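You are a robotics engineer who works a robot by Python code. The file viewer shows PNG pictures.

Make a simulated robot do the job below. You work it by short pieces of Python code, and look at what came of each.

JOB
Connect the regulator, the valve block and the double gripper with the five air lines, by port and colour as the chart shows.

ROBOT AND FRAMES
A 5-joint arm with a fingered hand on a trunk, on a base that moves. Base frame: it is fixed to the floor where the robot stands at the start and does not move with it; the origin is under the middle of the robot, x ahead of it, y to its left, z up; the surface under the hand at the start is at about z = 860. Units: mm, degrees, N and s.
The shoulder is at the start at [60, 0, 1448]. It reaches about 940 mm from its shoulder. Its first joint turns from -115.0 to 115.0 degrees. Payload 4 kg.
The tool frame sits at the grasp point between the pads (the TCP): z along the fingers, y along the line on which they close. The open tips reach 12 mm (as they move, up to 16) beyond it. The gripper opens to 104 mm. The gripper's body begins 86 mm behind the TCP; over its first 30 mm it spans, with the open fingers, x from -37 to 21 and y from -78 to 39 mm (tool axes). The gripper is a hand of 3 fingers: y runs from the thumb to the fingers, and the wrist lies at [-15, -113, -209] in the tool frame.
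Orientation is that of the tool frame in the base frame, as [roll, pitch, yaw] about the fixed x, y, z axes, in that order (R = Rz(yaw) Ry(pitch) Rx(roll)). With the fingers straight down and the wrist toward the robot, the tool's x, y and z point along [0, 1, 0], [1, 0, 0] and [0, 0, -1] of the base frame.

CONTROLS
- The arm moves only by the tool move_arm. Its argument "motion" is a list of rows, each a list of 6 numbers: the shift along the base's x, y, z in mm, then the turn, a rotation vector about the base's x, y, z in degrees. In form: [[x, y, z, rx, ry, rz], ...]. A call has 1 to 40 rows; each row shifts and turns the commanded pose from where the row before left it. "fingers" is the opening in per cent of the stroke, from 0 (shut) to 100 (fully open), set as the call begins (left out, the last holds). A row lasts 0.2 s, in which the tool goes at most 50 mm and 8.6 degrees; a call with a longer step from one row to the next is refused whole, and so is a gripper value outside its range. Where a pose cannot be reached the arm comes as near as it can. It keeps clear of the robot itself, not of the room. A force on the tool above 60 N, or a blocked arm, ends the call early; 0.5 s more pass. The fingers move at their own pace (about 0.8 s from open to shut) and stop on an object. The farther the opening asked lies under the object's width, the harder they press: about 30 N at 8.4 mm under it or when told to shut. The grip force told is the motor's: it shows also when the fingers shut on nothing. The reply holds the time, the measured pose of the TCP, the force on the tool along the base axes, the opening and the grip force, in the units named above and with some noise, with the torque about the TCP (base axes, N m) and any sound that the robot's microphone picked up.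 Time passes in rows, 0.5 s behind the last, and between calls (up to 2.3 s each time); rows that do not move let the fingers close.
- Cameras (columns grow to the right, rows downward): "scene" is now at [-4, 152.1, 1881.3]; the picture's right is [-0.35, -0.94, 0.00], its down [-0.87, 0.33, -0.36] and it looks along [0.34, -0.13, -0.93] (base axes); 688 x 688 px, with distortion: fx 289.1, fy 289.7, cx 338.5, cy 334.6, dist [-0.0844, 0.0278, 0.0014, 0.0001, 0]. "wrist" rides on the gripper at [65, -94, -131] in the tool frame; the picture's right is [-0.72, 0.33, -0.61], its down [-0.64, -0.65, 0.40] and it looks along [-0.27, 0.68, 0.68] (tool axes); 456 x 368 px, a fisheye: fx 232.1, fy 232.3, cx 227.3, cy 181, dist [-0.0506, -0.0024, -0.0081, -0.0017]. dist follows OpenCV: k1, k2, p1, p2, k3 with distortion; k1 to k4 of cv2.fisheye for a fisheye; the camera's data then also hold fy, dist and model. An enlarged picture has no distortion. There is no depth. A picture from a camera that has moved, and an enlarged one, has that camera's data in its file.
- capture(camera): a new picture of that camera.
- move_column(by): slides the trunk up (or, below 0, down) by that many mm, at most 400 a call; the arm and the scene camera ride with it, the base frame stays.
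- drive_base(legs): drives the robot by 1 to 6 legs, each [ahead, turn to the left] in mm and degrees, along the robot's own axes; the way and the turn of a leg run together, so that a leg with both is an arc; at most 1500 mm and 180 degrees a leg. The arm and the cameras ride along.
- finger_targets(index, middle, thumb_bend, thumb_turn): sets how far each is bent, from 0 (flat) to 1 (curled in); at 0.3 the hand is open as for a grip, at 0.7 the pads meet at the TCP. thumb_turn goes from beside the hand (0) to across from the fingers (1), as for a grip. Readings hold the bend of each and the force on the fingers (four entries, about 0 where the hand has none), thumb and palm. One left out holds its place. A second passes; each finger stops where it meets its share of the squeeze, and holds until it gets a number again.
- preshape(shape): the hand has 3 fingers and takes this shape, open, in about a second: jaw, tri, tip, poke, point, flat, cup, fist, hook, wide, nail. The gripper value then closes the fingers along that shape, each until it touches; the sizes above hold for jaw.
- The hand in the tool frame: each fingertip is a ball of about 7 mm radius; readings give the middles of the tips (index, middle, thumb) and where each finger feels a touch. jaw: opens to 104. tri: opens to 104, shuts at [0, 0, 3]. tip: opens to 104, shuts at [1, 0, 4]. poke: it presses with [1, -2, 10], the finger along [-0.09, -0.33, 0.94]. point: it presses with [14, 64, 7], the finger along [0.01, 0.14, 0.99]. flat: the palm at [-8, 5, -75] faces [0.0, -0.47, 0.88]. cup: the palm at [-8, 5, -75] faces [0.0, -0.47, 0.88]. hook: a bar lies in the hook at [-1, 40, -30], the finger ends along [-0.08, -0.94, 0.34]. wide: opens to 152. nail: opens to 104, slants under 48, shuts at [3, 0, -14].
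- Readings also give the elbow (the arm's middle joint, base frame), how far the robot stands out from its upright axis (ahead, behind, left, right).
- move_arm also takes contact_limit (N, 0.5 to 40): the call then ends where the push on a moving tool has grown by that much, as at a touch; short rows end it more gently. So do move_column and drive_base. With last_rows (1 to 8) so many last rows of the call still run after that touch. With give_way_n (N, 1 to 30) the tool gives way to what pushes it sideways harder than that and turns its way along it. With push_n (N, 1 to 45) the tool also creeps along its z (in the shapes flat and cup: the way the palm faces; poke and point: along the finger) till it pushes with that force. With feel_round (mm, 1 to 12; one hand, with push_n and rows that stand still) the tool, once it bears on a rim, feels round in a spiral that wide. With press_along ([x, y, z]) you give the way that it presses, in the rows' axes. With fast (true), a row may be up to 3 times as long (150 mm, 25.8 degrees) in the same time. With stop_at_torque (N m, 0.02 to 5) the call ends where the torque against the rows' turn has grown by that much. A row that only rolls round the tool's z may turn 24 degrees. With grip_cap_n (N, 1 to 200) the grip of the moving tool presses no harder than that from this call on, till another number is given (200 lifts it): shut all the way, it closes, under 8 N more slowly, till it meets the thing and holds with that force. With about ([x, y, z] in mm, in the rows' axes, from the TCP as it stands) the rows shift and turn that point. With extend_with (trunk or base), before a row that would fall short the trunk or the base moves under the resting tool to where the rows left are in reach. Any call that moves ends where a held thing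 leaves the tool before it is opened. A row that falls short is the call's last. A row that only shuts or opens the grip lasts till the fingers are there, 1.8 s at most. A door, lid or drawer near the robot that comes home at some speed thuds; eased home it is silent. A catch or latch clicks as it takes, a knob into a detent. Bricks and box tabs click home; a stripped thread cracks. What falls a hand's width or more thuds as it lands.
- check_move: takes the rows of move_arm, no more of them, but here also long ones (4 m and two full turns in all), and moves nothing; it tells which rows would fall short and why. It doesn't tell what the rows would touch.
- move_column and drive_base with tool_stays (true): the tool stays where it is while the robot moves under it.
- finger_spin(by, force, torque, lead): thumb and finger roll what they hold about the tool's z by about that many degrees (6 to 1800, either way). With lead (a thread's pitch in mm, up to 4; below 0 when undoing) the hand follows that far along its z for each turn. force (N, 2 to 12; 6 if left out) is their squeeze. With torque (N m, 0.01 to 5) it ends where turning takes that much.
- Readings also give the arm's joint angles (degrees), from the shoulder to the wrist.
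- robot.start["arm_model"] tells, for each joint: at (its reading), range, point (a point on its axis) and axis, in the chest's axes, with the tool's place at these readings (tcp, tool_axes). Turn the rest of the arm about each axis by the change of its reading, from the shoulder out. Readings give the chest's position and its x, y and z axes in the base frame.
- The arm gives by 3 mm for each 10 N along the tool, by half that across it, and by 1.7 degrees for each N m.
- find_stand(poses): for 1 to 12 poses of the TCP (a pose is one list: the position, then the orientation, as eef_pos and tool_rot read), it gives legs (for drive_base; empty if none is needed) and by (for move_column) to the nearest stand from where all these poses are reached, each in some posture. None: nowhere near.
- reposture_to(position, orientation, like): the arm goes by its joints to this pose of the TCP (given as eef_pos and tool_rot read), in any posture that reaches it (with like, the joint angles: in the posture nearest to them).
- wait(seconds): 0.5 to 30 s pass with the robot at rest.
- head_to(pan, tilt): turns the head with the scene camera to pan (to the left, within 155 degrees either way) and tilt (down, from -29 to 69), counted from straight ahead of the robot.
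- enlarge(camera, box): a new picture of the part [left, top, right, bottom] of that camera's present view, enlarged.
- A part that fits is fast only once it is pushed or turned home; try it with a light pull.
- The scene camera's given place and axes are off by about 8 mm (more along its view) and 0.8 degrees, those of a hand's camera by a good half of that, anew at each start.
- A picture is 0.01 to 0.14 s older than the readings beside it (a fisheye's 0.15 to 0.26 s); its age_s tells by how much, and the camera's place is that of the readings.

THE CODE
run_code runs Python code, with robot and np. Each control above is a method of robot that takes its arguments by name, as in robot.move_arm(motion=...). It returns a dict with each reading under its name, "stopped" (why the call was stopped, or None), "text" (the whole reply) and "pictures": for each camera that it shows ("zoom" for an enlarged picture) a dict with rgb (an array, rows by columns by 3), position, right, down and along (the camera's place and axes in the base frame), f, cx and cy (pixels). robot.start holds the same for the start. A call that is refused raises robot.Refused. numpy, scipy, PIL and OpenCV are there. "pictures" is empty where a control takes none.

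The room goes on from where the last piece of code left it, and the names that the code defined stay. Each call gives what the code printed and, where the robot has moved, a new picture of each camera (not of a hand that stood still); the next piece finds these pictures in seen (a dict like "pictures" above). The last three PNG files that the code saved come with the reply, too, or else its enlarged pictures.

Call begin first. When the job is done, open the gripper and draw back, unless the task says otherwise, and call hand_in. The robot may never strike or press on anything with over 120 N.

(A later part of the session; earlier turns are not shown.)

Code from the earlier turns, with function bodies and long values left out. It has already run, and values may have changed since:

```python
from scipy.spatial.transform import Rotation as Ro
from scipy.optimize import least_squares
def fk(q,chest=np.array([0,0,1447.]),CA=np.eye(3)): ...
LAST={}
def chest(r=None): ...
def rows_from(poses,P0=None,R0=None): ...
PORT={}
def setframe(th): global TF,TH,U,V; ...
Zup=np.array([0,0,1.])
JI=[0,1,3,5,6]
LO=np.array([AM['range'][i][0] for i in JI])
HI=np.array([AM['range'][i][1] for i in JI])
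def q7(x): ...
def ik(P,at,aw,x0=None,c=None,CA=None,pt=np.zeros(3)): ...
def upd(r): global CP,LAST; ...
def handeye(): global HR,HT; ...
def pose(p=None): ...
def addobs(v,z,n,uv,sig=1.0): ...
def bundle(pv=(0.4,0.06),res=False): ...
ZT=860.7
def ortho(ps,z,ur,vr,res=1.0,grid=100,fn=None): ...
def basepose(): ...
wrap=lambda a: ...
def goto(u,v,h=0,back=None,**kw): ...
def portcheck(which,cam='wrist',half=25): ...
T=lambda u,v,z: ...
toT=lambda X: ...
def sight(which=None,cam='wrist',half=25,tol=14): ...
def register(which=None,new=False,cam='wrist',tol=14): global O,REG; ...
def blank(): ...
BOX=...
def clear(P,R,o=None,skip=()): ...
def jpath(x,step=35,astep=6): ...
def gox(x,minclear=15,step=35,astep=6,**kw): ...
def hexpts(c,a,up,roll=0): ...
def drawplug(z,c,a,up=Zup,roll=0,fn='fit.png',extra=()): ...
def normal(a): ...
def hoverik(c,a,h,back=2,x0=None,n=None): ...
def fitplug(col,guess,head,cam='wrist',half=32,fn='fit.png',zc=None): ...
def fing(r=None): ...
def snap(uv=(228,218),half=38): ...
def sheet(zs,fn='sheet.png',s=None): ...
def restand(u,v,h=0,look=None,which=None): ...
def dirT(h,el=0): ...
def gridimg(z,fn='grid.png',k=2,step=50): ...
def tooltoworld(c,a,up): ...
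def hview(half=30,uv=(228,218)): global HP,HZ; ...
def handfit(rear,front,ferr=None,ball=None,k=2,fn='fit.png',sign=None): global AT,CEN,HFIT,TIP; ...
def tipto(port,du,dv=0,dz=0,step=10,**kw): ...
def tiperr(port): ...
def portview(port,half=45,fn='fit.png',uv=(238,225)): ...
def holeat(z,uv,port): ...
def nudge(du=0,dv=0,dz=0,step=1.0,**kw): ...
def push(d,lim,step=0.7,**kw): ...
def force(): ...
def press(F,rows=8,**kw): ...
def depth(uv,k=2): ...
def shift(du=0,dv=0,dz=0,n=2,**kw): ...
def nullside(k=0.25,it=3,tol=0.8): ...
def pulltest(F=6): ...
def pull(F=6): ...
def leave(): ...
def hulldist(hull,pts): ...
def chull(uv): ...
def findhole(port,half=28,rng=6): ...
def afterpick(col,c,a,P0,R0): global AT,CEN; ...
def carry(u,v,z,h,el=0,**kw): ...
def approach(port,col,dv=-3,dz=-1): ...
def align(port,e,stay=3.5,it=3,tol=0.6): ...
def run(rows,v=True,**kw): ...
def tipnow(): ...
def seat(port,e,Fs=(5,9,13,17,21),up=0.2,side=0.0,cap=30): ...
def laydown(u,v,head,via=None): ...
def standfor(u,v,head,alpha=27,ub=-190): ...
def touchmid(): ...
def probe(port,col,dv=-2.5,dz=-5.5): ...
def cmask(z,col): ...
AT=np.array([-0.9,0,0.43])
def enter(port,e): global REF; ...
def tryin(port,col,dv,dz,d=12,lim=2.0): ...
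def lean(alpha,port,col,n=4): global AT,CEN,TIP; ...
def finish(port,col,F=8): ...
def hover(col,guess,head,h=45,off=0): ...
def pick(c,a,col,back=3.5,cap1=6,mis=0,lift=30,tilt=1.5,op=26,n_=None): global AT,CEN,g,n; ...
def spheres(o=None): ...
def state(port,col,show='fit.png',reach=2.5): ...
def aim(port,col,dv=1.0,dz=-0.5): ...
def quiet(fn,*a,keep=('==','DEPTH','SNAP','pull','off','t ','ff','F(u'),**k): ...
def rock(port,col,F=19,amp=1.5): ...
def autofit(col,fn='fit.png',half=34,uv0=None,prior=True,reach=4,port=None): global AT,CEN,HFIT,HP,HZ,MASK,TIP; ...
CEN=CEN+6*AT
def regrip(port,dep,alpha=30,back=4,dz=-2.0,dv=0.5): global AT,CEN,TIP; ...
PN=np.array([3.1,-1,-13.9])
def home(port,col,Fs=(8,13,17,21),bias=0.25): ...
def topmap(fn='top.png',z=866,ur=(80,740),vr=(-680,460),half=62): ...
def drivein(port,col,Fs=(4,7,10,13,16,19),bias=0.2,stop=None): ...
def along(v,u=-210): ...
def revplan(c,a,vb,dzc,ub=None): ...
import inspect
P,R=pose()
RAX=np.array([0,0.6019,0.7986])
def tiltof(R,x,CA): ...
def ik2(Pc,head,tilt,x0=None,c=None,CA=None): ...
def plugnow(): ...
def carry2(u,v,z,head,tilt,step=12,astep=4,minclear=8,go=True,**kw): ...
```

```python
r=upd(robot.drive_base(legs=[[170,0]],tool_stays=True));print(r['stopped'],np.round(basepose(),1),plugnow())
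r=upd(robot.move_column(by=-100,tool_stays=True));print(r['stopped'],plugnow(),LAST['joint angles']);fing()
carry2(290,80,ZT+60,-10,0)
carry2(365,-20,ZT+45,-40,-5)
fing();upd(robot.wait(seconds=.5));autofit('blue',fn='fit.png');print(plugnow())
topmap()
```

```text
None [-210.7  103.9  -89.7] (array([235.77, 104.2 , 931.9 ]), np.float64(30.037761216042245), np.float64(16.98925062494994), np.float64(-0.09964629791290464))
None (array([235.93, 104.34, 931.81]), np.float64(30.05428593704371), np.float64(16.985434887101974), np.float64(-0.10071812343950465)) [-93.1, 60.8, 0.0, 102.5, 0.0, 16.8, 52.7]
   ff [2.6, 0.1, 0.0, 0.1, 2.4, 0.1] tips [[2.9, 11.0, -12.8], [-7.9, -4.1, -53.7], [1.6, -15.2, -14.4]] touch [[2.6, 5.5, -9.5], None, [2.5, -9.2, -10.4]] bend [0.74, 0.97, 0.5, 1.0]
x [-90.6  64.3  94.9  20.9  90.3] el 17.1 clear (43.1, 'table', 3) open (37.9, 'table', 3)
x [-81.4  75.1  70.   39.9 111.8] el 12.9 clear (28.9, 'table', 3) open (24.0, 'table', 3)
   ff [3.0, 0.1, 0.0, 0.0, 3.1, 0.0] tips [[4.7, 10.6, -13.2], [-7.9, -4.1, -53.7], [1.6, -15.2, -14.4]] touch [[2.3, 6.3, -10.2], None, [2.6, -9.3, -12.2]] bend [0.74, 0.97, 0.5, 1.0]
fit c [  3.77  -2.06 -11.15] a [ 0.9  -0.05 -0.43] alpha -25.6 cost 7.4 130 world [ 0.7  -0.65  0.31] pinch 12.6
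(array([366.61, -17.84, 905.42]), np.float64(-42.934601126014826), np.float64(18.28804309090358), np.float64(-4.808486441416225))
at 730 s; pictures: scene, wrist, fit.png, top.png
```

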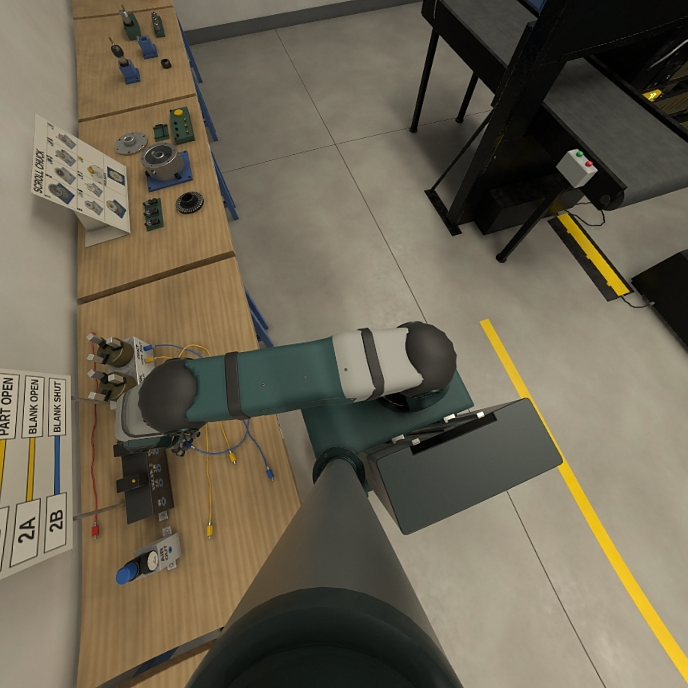

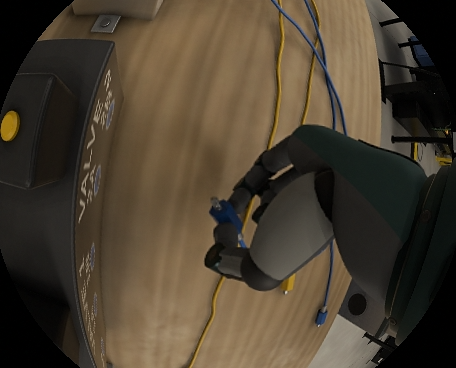

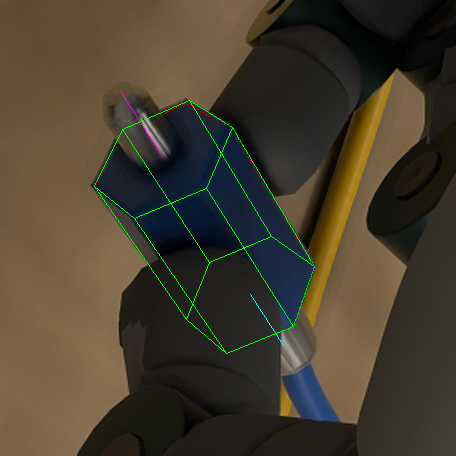

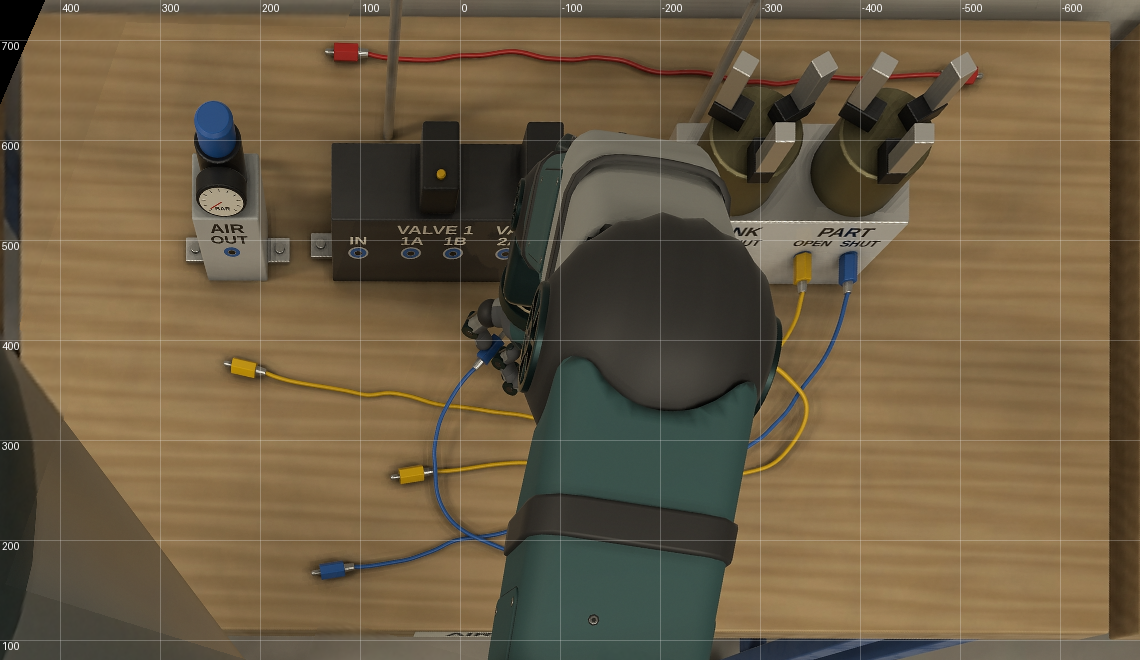

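```python
def drop(u,v,head,tilt):
    """lower the held plug till it or the lower finger is just over the table, open and lift"""
    z=ZT+30
    x,e=ik2(T(u,v,z),head,tilt);P,R=fk(q7(x),*chest());s=spheres(27);X=P+s[:,:3]@R.T
    z=z-min((X[:,2]-s[:,3]).min()-ZT-0.0,z-ZT-8.5);print('centre height',round(z-ZT,1))
    carry2(u,v,z+10,head,tilt,step=6,minclear=-1)
    r=carry2(u,v,z,head,tilt,step=1.5,minclear=-1,contact_limit=2.5);fing()
    run([[0]*6]*5,fingers=25,v=False);fing()
    P,R=pose();rows=[[0,0,8,0,0,0]]*6;run(rows,v=False);upd(robot.wait(seconds=.5))
drop(376,-38,-42,-12)
c,a=fitplug('blue',(376,-38),-30)
topmap()
```

```text
centre height 18.6
x [-79.7  83.9  53.1  55.1 110.5] el 12.1 clear (-0.1, 'sol2', 18) open (-0.1, 'sol2', 18)
x [-79.7  85.6  51.2  55.2 110.5] el 12.1 clear (-8.9, 'sol2', 18) open (-8.9, 'sol2', 18)
Traceback (most recent call last):
  File "code118", line 11, in <module>
    drop(376,-38,-42,-12)
    ~~~~^^^^^^^^^^^^^^^^^
  File "code118", line 8, in drop
    r=carry2(u,v,z,head,tilt,step=1.5,minclear=-1,contact_limit=2.5);fing()
  File "code116", line 25, in carry2
    if cl[0]<minclear: raise Exception(f'clearance {cl}')
                       ^^^^^^^^^^^^^^^^^^^^^^^^^^^^^^^^^^
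Exception: clearance (-8.9, 'sol2', 18)
at 731 s; pictures: scene, wrist
```

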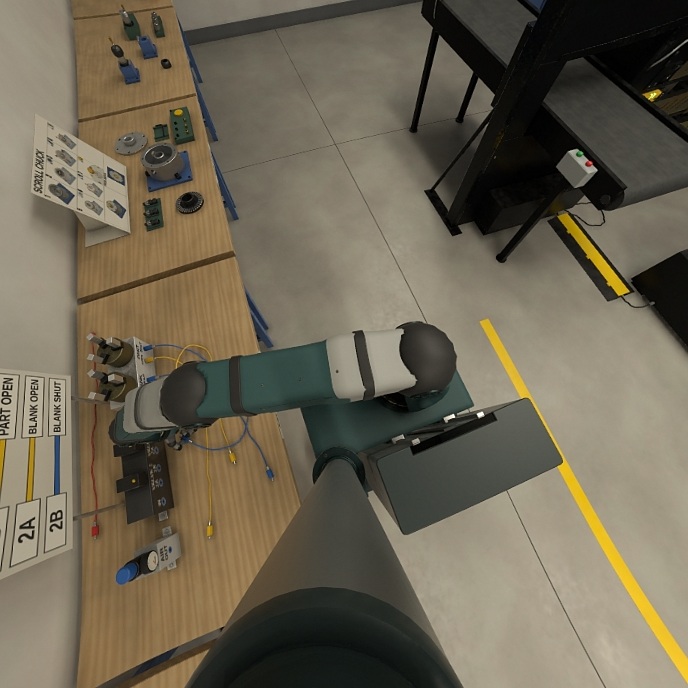

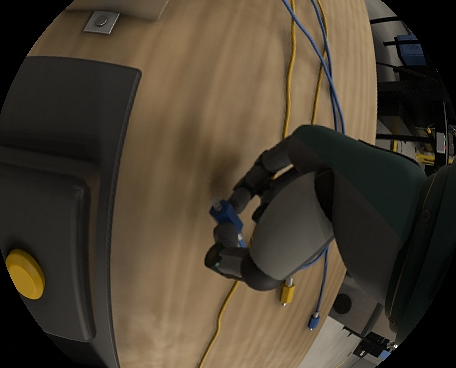

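```python
print(LAST['text'][:600])
force()
for tl in (0,4,8):
    x,e=ik2(T(374,-38,ZT+17),-42,tl);P,R=fk(q7(x),*chest());print(tl,x.round(1),clear(P,R,27,skip=('table',)),clear(P,R,27),toT(P+R@np.array([65,-94,-131])))
carry2(374,-38,ZT+34,-42,4,minclear=-1)
def drop(u,v,head,tilt):
    """lower the held plug till it or the lower finger is just over the table, open and lift"""
    z=ZT+30
    x,e=ik2(T(u,v,z),head,tilt);P,R=fk(q7(x),*chest());s=spheres(27);X=P+s[:,:3]@R.T
    dz=min((X[:,2]-s[:,3]).min()-ZT-0.0,z-ZT-8.5);z-=dz;cl=clear(P-dz*Zup,R,27,skip=('table',));print('centre height',round(z-ZT,1),cl)
    assert cl[0]>10
    carry2(u,v,z+10,head,tilt,step=6,minclear=1)
    r=carry2(u,v,z,head,tilt,step=1.5,minclear=-1,contact_limit=2.5);fing()
    run([[0]*6]*5,fingers=25,v=False);fing()
    P,R=pose();rows=[[0,0,8,0,0,0]]*6;run(rows,v=False);upd(robot.wait(seconds=.5))
```

```text
clock: 731.1
eef_pos: [371.1, 68.9, 881.8]
tool_rot: [-147.2, 11.1, -15.0]
contact_force: [0.5, 0.6, -0.4]
ft_torque: [-0.02, -0.01, 0.0]
opening: 10.0
gripper_force: 3.2
shape: nail
bend: [0.74, 0.97, 0.5, 1.0]
finger forces: [3.0, 0.1, 0.1, 0.0, 2.9, 0.0]
fingertips: [[4.7, 10.6, -13.2], [-7.9, -4.1, -53.7], [1.6, -15.2, -14.4]]
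touch: [[2.7, 6.3, -10.8], -, [2.8, -9.4, -11.9]]
joint angles: [-79.4, 83.8, 0.0, 52.9, 0.0, 55.1, 110.1]
elbow: [129.6, 17.8, 1348.8]
joints allow a turn about the tool's z of: [0.0, 0.0]
trunk travel left (down, up): [-861.0, 129.0]
robot x, y, heading: [-227.3, 4
F(u,v,z) [ 0.18 -0.05 -0.14] ff [3.0, 0.0, 0.0, 0.0, 2.9, 0.0]
0 [-79.5  78.4  69.1  32.6 108.4] (21.9, 'sol2', 18) (-4.5, 'table', 3) [ 428.47  -66.08 1028.74]
4 [-79.5  76.9  73.4  25.7 107.4] (32.4, 'sol2', 18) (-5.2, 'table', 3) [ 418.4   -63.32 1032.48]
8 [-79.4  75.9  77.2  18.9 106.3] (42.7, 'sol2', 18) (-5.8, 'table', 3) [ 408.15  -60.37 1035.5 ]
x [-79.5  74.3  75.6  26.1 107.4] el 25.6 clear (11.0, 'sol2', 18) open (11.8, 'table', 3)
at 733 s; pictures: scene, wrist
```

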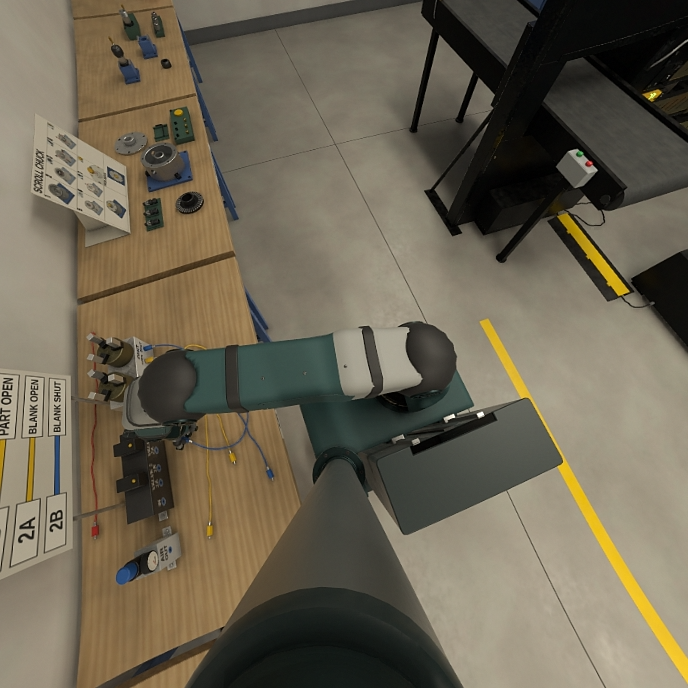

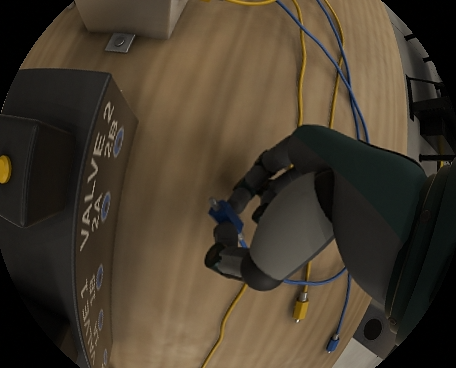

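```python
drop(374,-40,-42,0)
c,a=fitplug('blue',(374,-40),-30)
topmap()
```

```text
centre height 21.5 (24.6, 'sol2', 18)
x [-79.3  76.1  70.9  32.9 108.2] el 22.2 clear (15.1, 'table', 3) open (10.0, 'table', 3)
x [-79.3  77.6  69.7  32.7 108.2] el 22.2 clear (5.1, 'table', 3) open (0.0, 'table', 3)
   ff [2.7, 0.0, 0.1, 0.0, 2.6, 0.0] tips [[4.7, 10.6, -13.2], [-7.9, -4.1, -53.7], [1.4, -15.2, -15.2]] touch [[2.4, 5.2, -9.2], None, [3.1, -9.2, -11.0]] bend [0.74, 0.97, 0.5, 1.0]
   ff [7.8, 0.0, 0.0, 0.0, 0.0, 0.1] tips [[1.8, 19.8, -12.6], [-7.5, -3.8, -47.4], [2.4, -20.6, -14.7]] touch [[1.3, 39.5, -13.0], None, None] bend [0.71, 0.93, 0.5, 1.0]
blue u,v,head [377.36 -32.29 -36.37] rms 0.47
at 739 s; pictures: scene, wrist, fit.png, top.png
```

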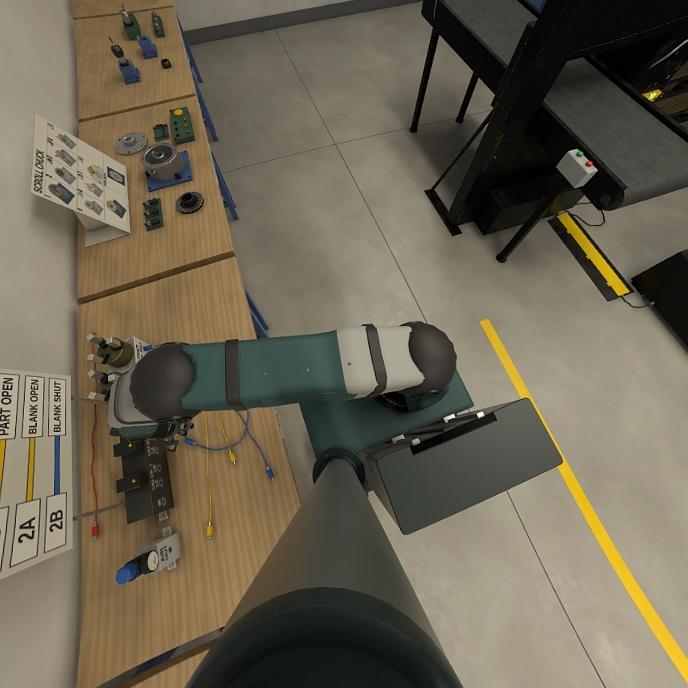

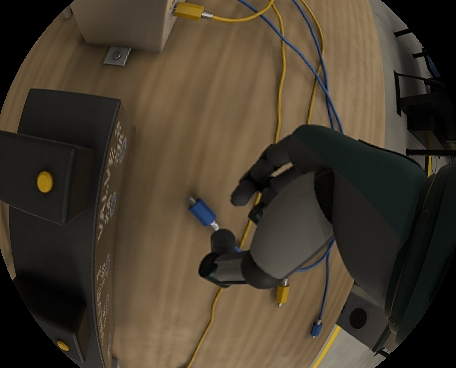

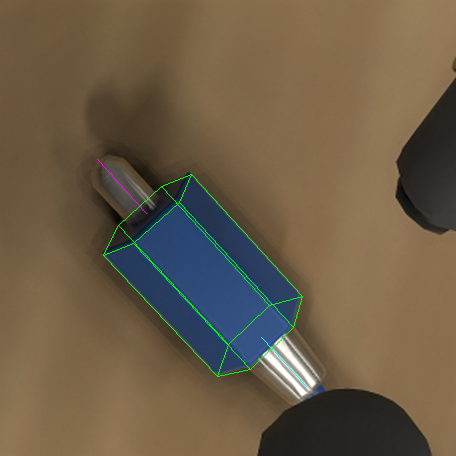

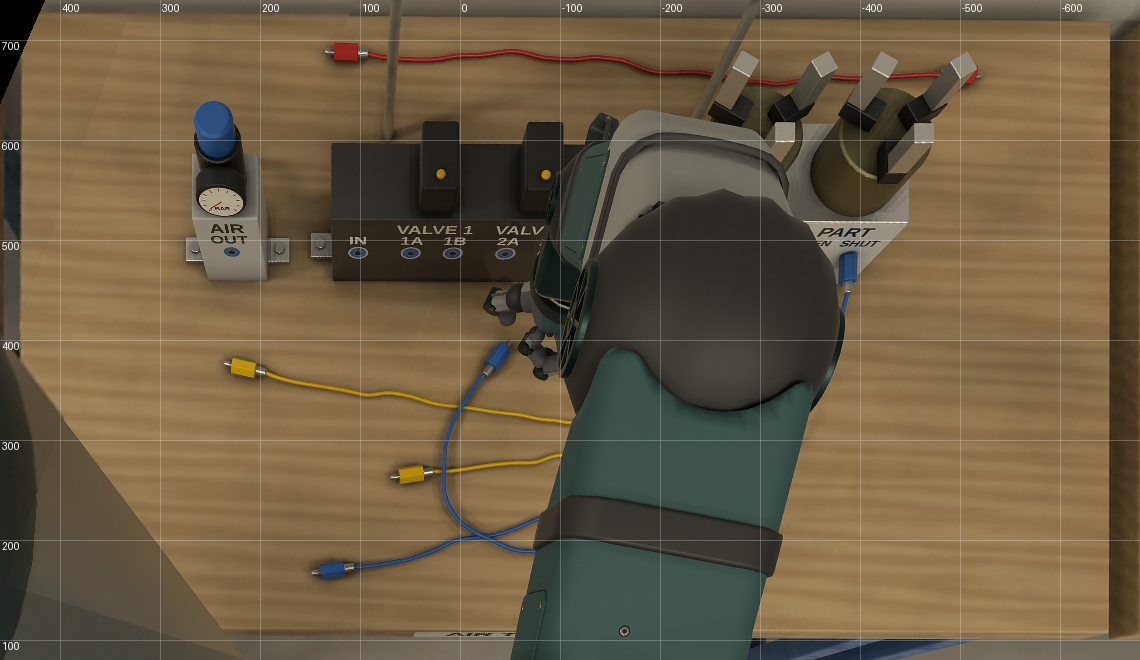

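```python
cB=toT(c);hB=-36.4
c0,CA=chest();t=toT(c0);print(t)
for al in (24,30):
  A=np.array([-np.cos(np.radians(al)),0,np.sin(np.radians(al))]);tip=np.array([3,-3,-12.5])+25.5*A
  for vb in (-50,-120,-190,-260):
    cc=T(-210,vb,t[2]);CA2=Ro.from_rotvec([0,0,np.radians(20)]).as_matrix()@CA
    x,e=ik(PORT['2A']+9*U,A,U,x0=[-80,75,70,10,-90],c=cc,CA=CA2,pt=tip);P,R=fk(q7(x),cc,CA2)
    BOX['nb']=(422,457,-81,-65,903,919);s=spheres(10);X=toT(P+s[:,:3]@R.T);b=BOX.pop('nb')
    d=np.linalg.norm(np.maximum(0,np.maximum(np.array(b[0::2])-X,X-np.array(b[1::2]))),axis=1)-s[:,3]
    s=spheres(26);X=toT(P+s[:,:3]@R.T);d2=np.linalg.norm(np.maximum(0,np.maximum(np.array(b[0::2])-X,X-np.array(b[1::2]))),axis=1)-s[:,3]
    print(al,vb,x.round(0),round(e,1),'y',(R[:,1]@TF).round(2),clear(P,R,10),'table',clear(P,R,26,skip=('valve',)),'nb',d.min().round(1),d.argmin(),d2.min().round(1))
for q in ([-88,66,115,-35,0],[-88,55,110,-30,0],[-80,55,110,-30,0]):
    P,R=fk(q7(q),*chest());print(q,toT(P),clear(P,R))
```

```text
[-211.4   104.61 1350.9 ]
24 -50 [-79.  76.  68.  16. -95.] 0.0 y [-0.    0.81 -0.59] (1.2, 'valve', 6) table (12.7, 'sol1', 6) nb 9.5 9 10.2
24 -120 [-85.  78.  64.  18. -89.] 0.0 y [-0.    0.83 -0.56] (1.2, 'valve', 6) table (12.9, 'sol1', 6) nb 8.4 9 9.5
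24 -190 [-91.  81.  56.  22. -83.] 0.0 y [-0.    0.85 -0.53] (1.2, 'valve', 6) table (13.1, 'sol1', 6) nb 7.2 9 8.3
24 -260 [-96.  87.  45.  28. -77.] 0.0 y [-0.    0.87 -0.5 ] (1.2, 'valve', 6) table (13.4, 'sol1', 6) nb 6.1 9 7.0
30 -50 [-79.  75.  73.   8. -99.] 0.0 y [-0.   0.8 -0.6] (4.9, 'valve', 6) table (16.0, 'sol1', 6) nb 9.8 9 10.3
30 -120 [-85.  76.  69.  10. -92.] 0.0 y [-0.    0.83 -0.56] (4.9, 'valve', 6) table (16.2, 'sol2', 9) nb 8.3 9 9.4
30 -190 [-91.  79.  63.  12. -86.] 0.0 y [-0.    0.85 -0.52] (4.9, 'valve', 6) table (16.2, 'sol2', 9) nb 6.8 9 7.8
30 -260 [-96.  83.  54.  17. -80.] 0.0 y [-0.    0.88 -0.48] (4.9, 'valve', 6) table (16.2, 'sol2', 9) nb 5.3 9 6.2
[-88, 66, 115, -35, 0] [247.67  46.46 884.6 ] (29.4, 'table', 0)
[-88, 55, 110, -30, 0] [357.7   43.29 990.55] (66.3, 'sol1', 5)
[-80, 55, 110, -30, 0] [351.98 -35.87 990.55] (71.2, 'sol2', 5)
at 739 s; pictures: none, as the robot has not moved
```

```python
XH=[-85,52,118,-35,0]
P,R=fk(q7(XH),*chest());print(toT(P),clear(P,R))
run([[0,0,12,0,0,0]]*5,v=False)
gox(XH,v=False)
along(-205)
r=upd(robot.drive_base(legs=[[0,20]]));print(r['stopped'],np.round(basepose(),1))
gox([-100,56,112,-35,0],v=False);upd(robot.wait(seconds=.5))
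register(['IN','1A','1B','2A','2B'],new=True,tol=22)
print(np.round(basepose(),1));blank()
```

```text
[318.48  16.64 996.12] (104.0, 'sol1', 5)
base [-208.1 -207.4  -89.6] 
None [-208.5 -204.9  -69.8]
before [('IN', [0.2, -2.9])]
shift [-4.26 -2.25  0.  ] res [0.]
[-203.8 -204.   -69.8]
at 751 s; pictures: scene, wrist, blank.png
```

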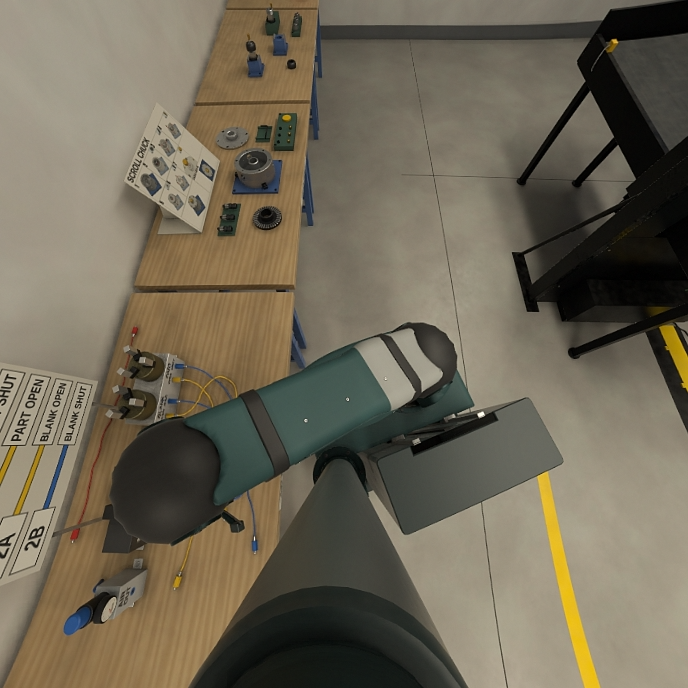

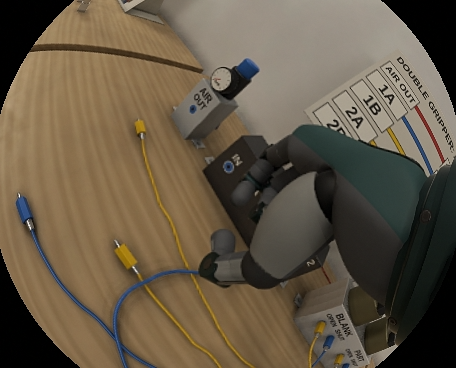

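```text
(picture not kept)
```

```python
gox([-78,56,112,-35,0],v=False);upd(robot.wait(seconds=.5))
register(['AIR','IN','1A','1B','2A','2B'],tol=16)
print(np.round(basepose(),1))
c,a=hover('blue',cB[:2],hB,45)
```

```text
before [('AIR', [-6.2, 3.8]), ('IN', [-2.9, 3.2]), ('1A', [-1.8, 3.0]), ('1B', [-1.0, 2.8]), ('2A', [-0.2, 2.5]), ('2B', [0.5, 2.3])]
shift [ 2.92  1.82 -0.32] res [1.89 0.18 0.12 0.12 0.09 0.06 0.12]
[-205.7 -208.6  -69.5]
blue u,v,head [380.09 -33.07 -36.88] rms 0.49
alpha 26.3 clear (47.7, 'valve', 6)
at 756 s; pictures: scene, wrist, fit.png
```

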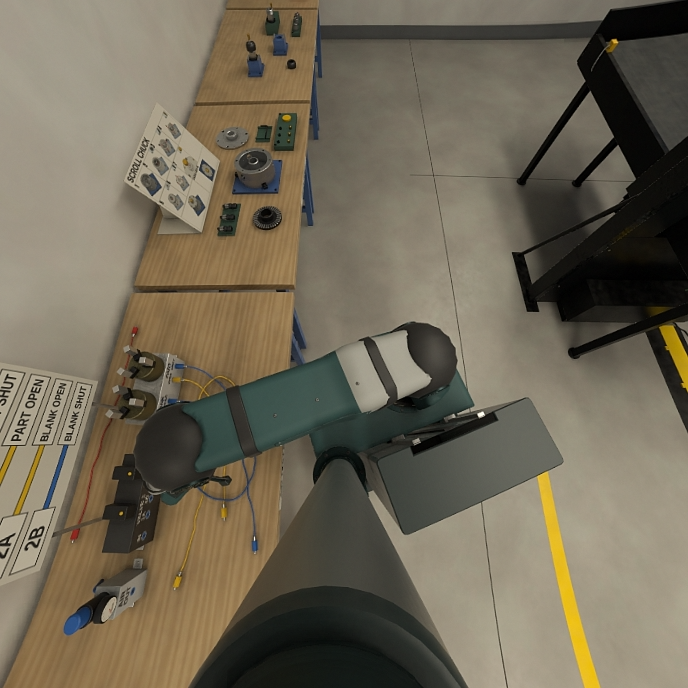

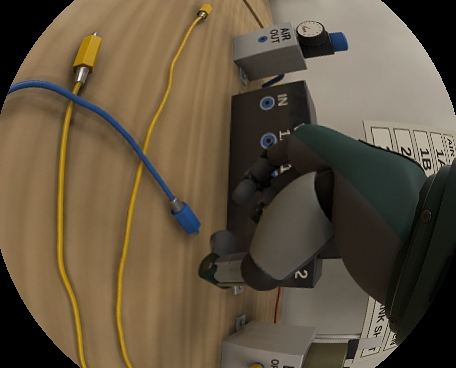

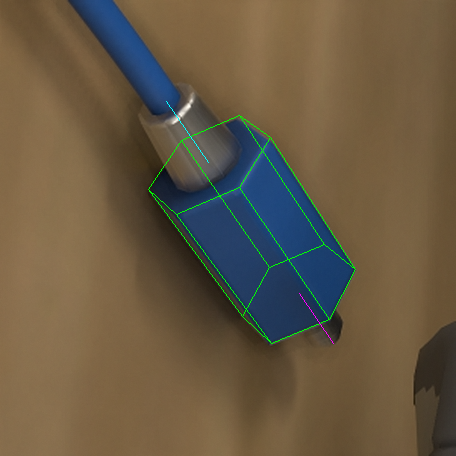

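```python
ok=pick(c,a,'blue',back=3.5,tilt=1)
if ok:
    carry(388,-73,917,0);upd(robot.wait(seconds=.5));fing()
    autofit('blue',port='2B')
```

```text
ff [2.3, 0.0, 0.0, 0.0, 1.2, 0.0] tips [[2.8, 19.3, -14.0], [-7.5, -3.8, -47.4], [2.6, -21.0, -14.6]] touch [[6.1, 16.1, -7.3], None, [8.2, -18.7, -8.2]] bend [0.71, 0.93, 0.5, 1.0]
err [-1.46 -0.37  1.04] axis [-0.89 -0.    0.45]
   ff [6.2, 0.0, 0.1, 0.0, 5.0, 0.1] tips [[4.3, 12.0, -13.6], [-8.2, -1.8, -56.9], [2.8, -14.0, -16.3]] touch [[3.1, 6.5, -12.8], None, [3.8, -9.4, -13.6]] bend [0.74, 1.0, 0.5, 1.0]
   ff [2.5, 0.0, 0.0, 0.0, 2.3, 0.1] tips [[3.3, 11.8, -14.3], [-8.5, -3.8, -54.0], [2.3, -15.1, -15.5]] touch [[2.9, 7.1, -14.9], None, [3.9, -8.5, -13.3]] bend [0.74, 0.98, 0.5, 1.0]
fit c [ -1.61  -0.53 -11.08] a [-0.9   0.02  0.43] alpha 25.3 cost 6.9 177 world [ 0.81 -0.58  0.02] pinch 17.5
   ff [2.6, 0.1, 0.1, 0.0, 2.1, 0.0] tips [[3.3, 11.8, -14.3], [-8.5, -3.8, -54.0], [2.3, -15.1, -15.5]] touch [[3.4, 7.2, -15.9], None, [4.7, -8.8, -13.4]] bend [0.74, 0.98, 0.5, 1.0]
fit c [ -1.25  -1.16 -11.42] a [-0.9   0.01  0.44] alpha 26.1 cost 5.9 170 world [ 1.   -0.01 -0.01] pinch 18.2
at 768 s; pictures: scene, wrist, fit2.png, fit.png
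```

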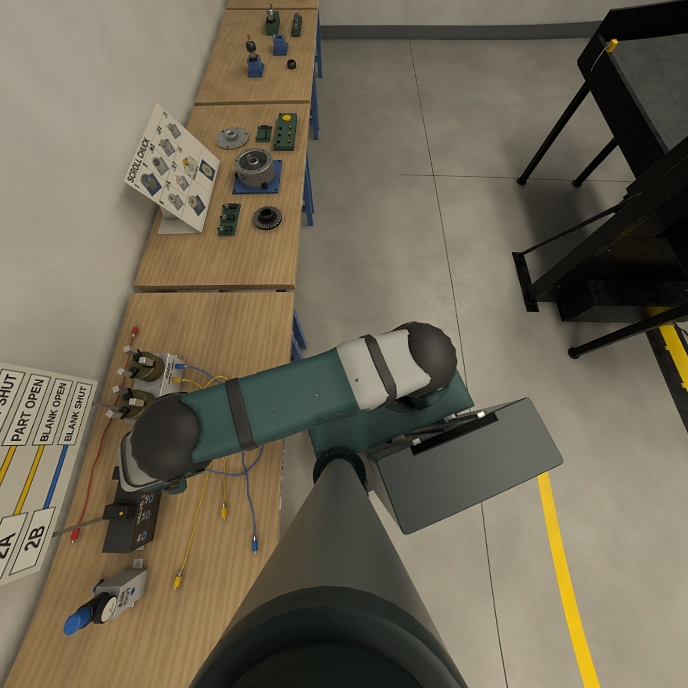

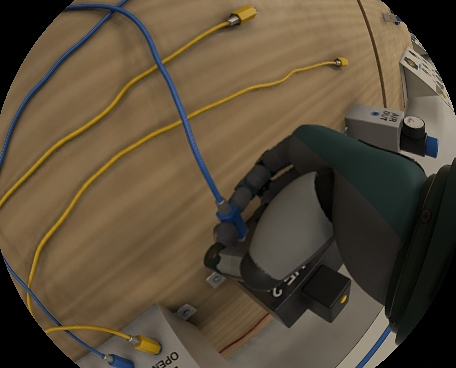

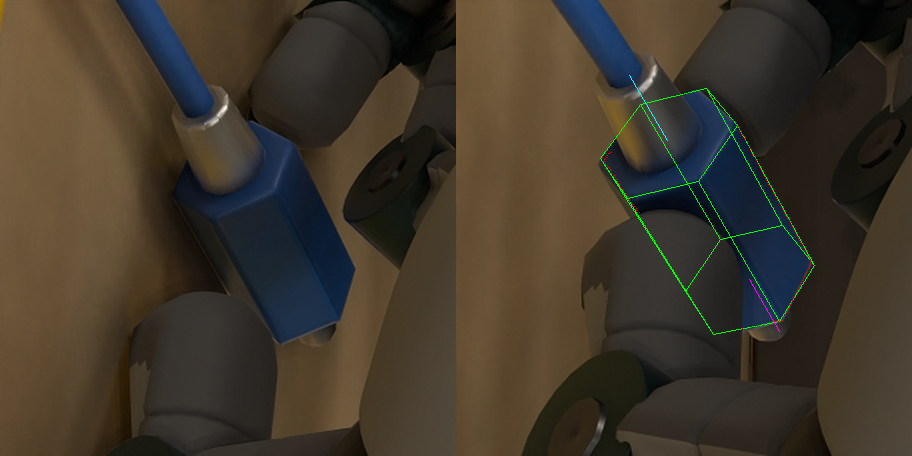

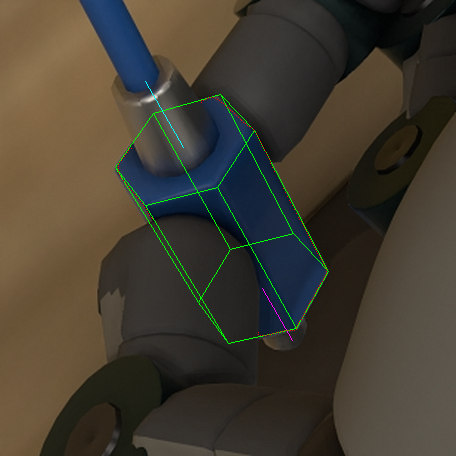

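```python
aim('2B','blue')
```

```text
seated q [-88.92  78.33  63.94  15.34 -84.86] 0.0 clear (2.9, 'valve', 6) y axis [ 0.01  0.85 -0.53]
fit c [ -1.3   -1.15 -11.43] a [-0.9   0.01  0.43] alpha 25.7 cost 5.8 182 world [1.   0.   0.01] pinch 17.2
fit c [ -1.37  -1.2  -11.39] a [-0.91 -0.01  0.42] alpha 24.7 cost 5.3 182 world [ 1.   -0.01  0.02] pinch 17.5
hole-model [ 0.6 -0.8] score 24.9 hole-tip [4.4  0.75 0.94]
t 775.3 T [441.33 -75.4  902.46] F [-1.17  0.64  0.1 ] open 10.8 grip 3.6 STOP stopped in row 14: the force on the tool changed by as much as was ask
F(u,v,z) [-1.22 -0.08 -0.39] ff [2.7, 0.0, 0.1, 0.1, 2.3, 0.0]
fit c [ -0.96  -1.79 -11.31] a [-0.92 -0.12  0.37] alpha 21.5 cost 8.5 129 world [ 0.99 -0.08  0.13] pinch 16.7
hole-model [1.4 0.8] score 24.5 hole-tip [-1.55  1.54 -3.5 ]
DEPTH 5.0 miss [0.01 0.24 0.08] axis [ 0.99 -0.08  0.13] tip u - face 1.6
at 776 s; pictures: scene, wrist, fit.png
```

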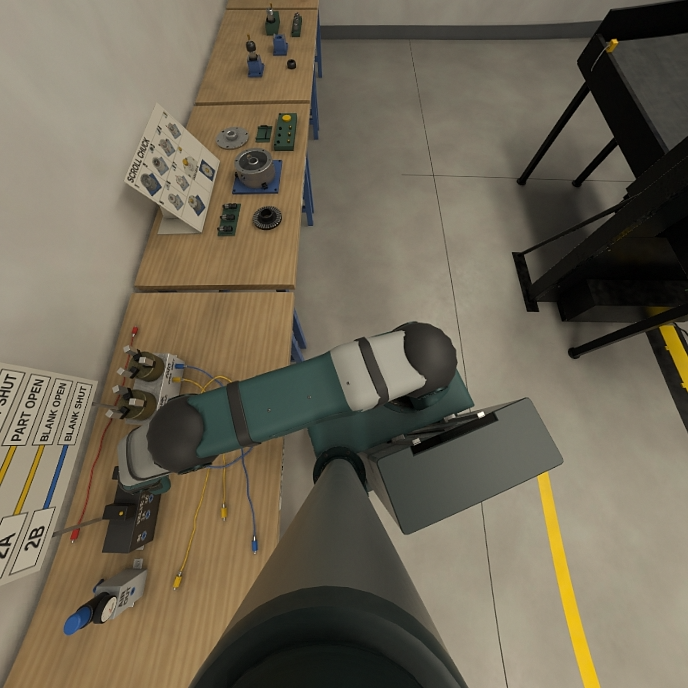

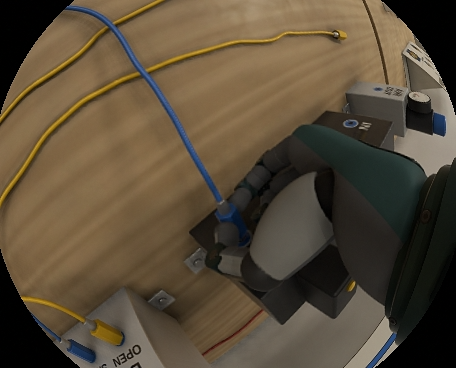

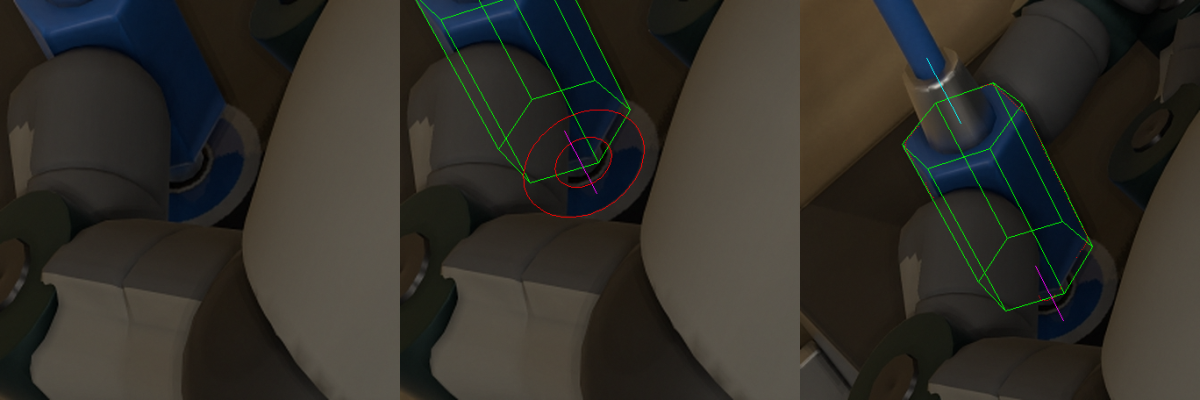

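```python
def bright(z,gam=0.6):
    z2=dict(z);im=z['rgb'].astype(float)/255;im=im/np.percentile(im,99.5);z2['rgb']=(np.clip(im,0,1)**gam*255).astype(np.uint8);return z2
hview(30,(232,221));gridimg(bright(HZ))
print(LAST['touch'],tipnow())
```

```text
[[3.1, 7.1, -14.2], None, [3.6, -7.6, -13.1]] [459.67 -74.29 914.4 ]
at 777 s; pictures: scene, wrist, grid.png
```

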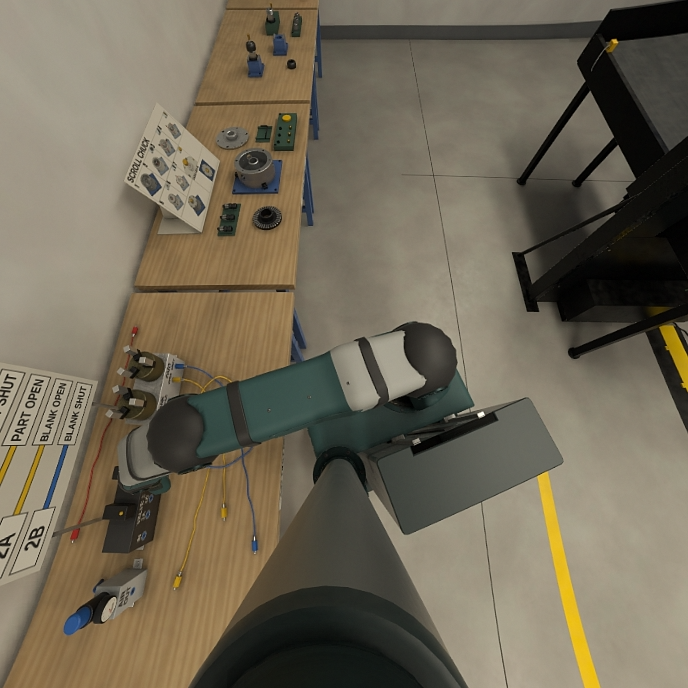

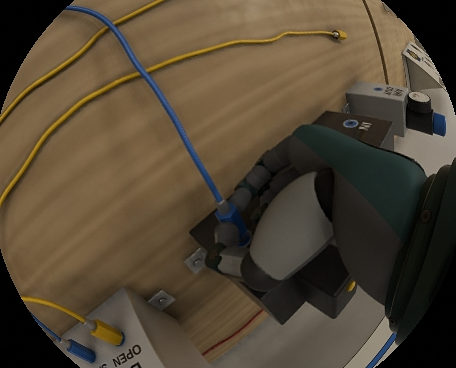

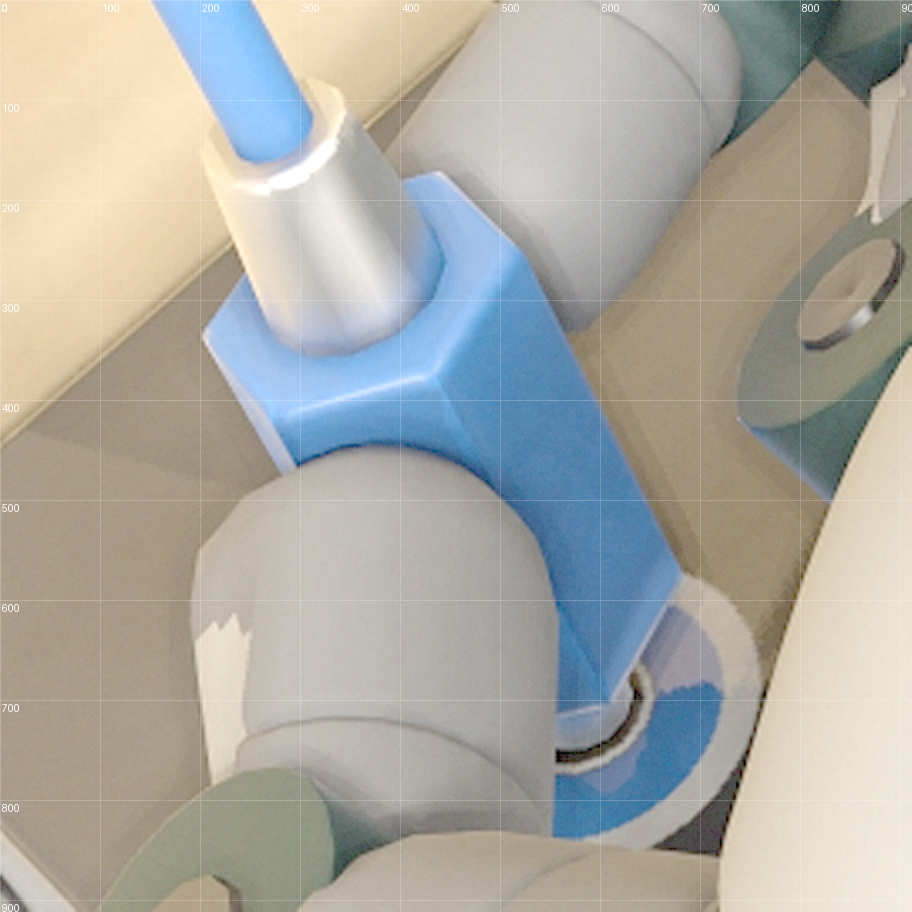

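```python
print(PN)
handfit({0:(440,171),1:(520,250),2:(435,376),3:(274,416),4:(203,336)},{1:(682,572),2:(607,702)},ferr=(272,133))
depth((583,708))
```

```text
[  3.1  -1.  -13.9]
centre [ -0.84  -0.89 -10.51] axis [-0.89 -0.    0.45] tip [-20.53  -0.9   -0.69] res [-0.2 -0.2 -1.  -0.9  0.4 -0.  -0.7  1.2  0.  -1.7 -0.7  1.2  1.3 -0.4  0.9  0.8  0.2  0.2 -0.2] sd [0.42 0.58 0.72] [0.54 0.54]
world axis [ 1.   -0.02 -0.01] tip T [459.54 -71.33 911.05]
stem depth 2.3 miss [-0.   -0.12 -0.04] hole T [457.27 -71.41 911.03]
at 777 s; pictures: fit.png
```

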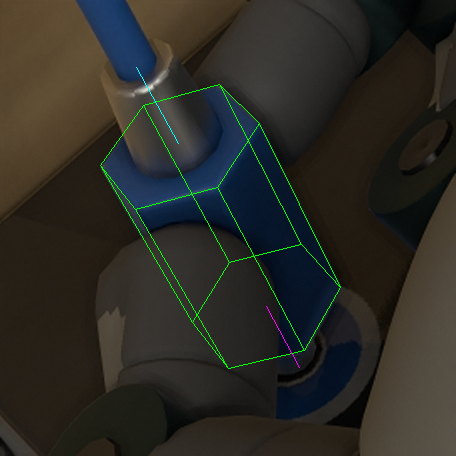

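```python
def hv(half=30,uv=(232,221)):
    hview(half,uv);gridimg(bright(HZ))
ok=home('2B','blue',Fs=(4,7),bias=0.2);hv()
```

```text
== F 4 f [-3.01  0.73 -2.2 ] tip [461.02 -72.79 909.94] ff [14.3, 0.0, 0.0, 0.0, 13.5]
== F 7 f [-6.14 -0.06 -1.1 ] tip [463.36 -72.44 910.72] ff [20.3, 0.1, 0.0, 0.1, 21.6]
at 781 s; pictures: scene, wrist, grid.png
```

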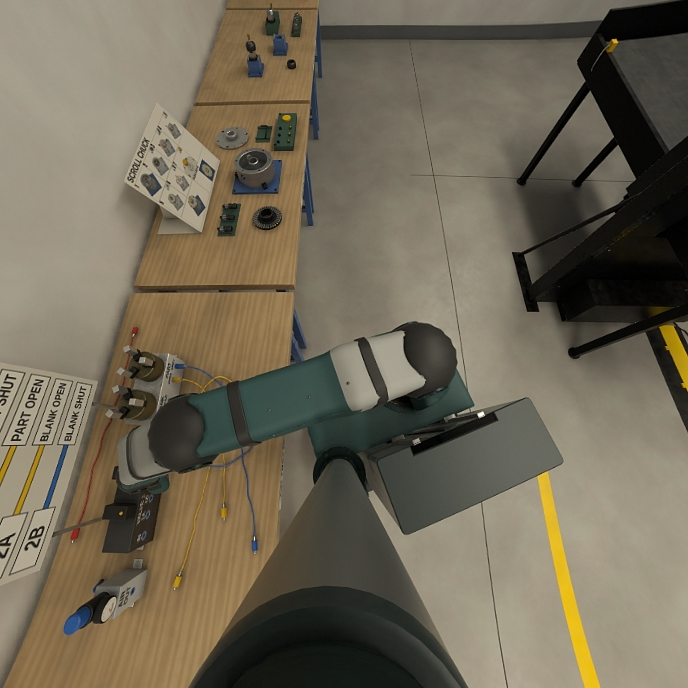

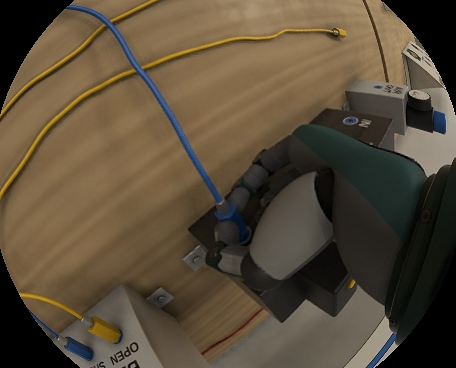

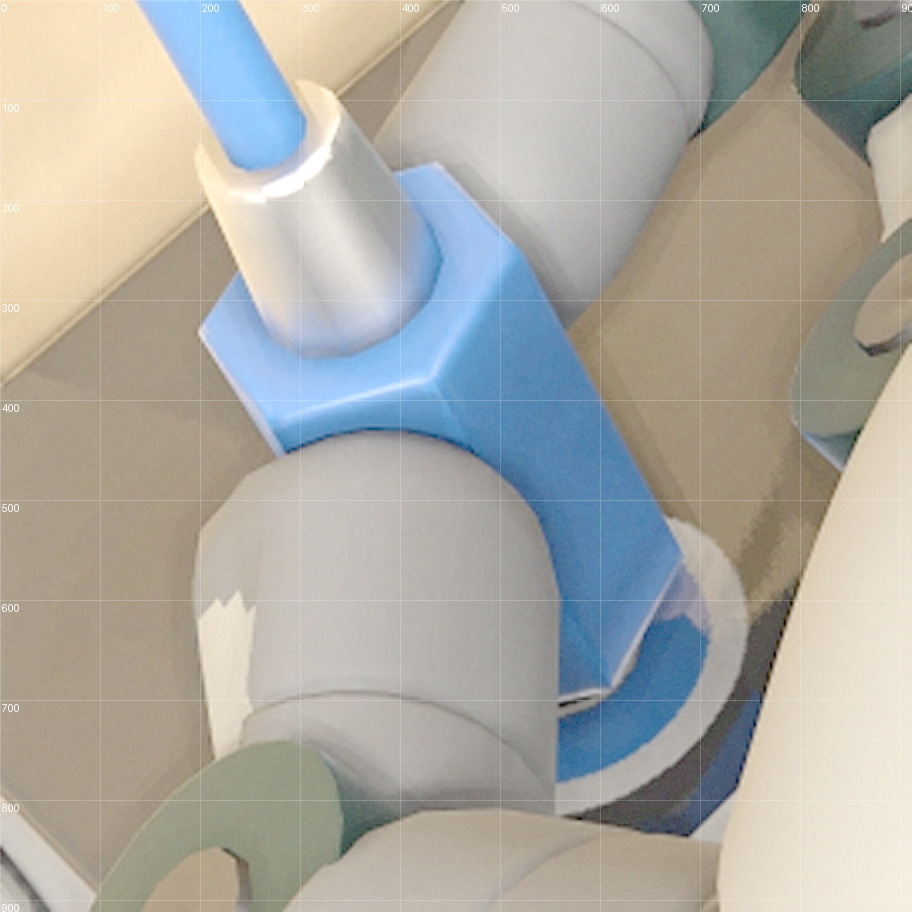

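```python
handfit({0:(440,162),1:(518,246),2:(432,377),3:(272,417),4:(199,330)},{1:(682,555),2:(607,688)},ferr=(264,139));depth((568,652))
ok=home('2B','blue',Fs=(10,13,16),bias=0.2);hv()
```

```text
centre [ -0.32  -0.79 -10.95] axis [-0.89  0.04  0.45] tip [-19.93   0.16  -1.01] res [-1.4  0.1 -1.4 -0.1  0.2  0.7 -1.3  1.2  0.6 -1.2 -0.2  0.8  1.5 -0.8  2.1 -0.8  0.1  0.1 -0. ] sd [0.43 0.59 0.73] [0.53 0.52]
world axis [ 1.    0.01 -0.04] tip T [462.62 -72.04 910.38]
stem depth 5.1 miss [-0.    0.04  0.01] hole T [457.56 -72.06 910.58]
== F 10 f [-9.23  3.39 -5.  ] tip [463.83 -71.56 908.89] ff [30.2, 0.0, 0.1, 0.1, 27.2]
== F 13 f [-11.82   2.65  -4.5 ] tip [465.46 -71.54 908.32] ff [29.7, 0.0, 0.1, 0.1, 28.5]
t 785.8 T [451.58 -78.35 901.8 ] F [-9.7   3.93 -8.  ] open 7.9 grip 30.6  heard: snap
== F 16 f [-9.7   3.93 -8.  ] tip [468.92 -73.19 909.3 ] ff [31.2, 0.2, 0.0, 0.1, 27.4]
SNAP
at 786 s; pictures: scene, wrist, fit.png, grid.png
```

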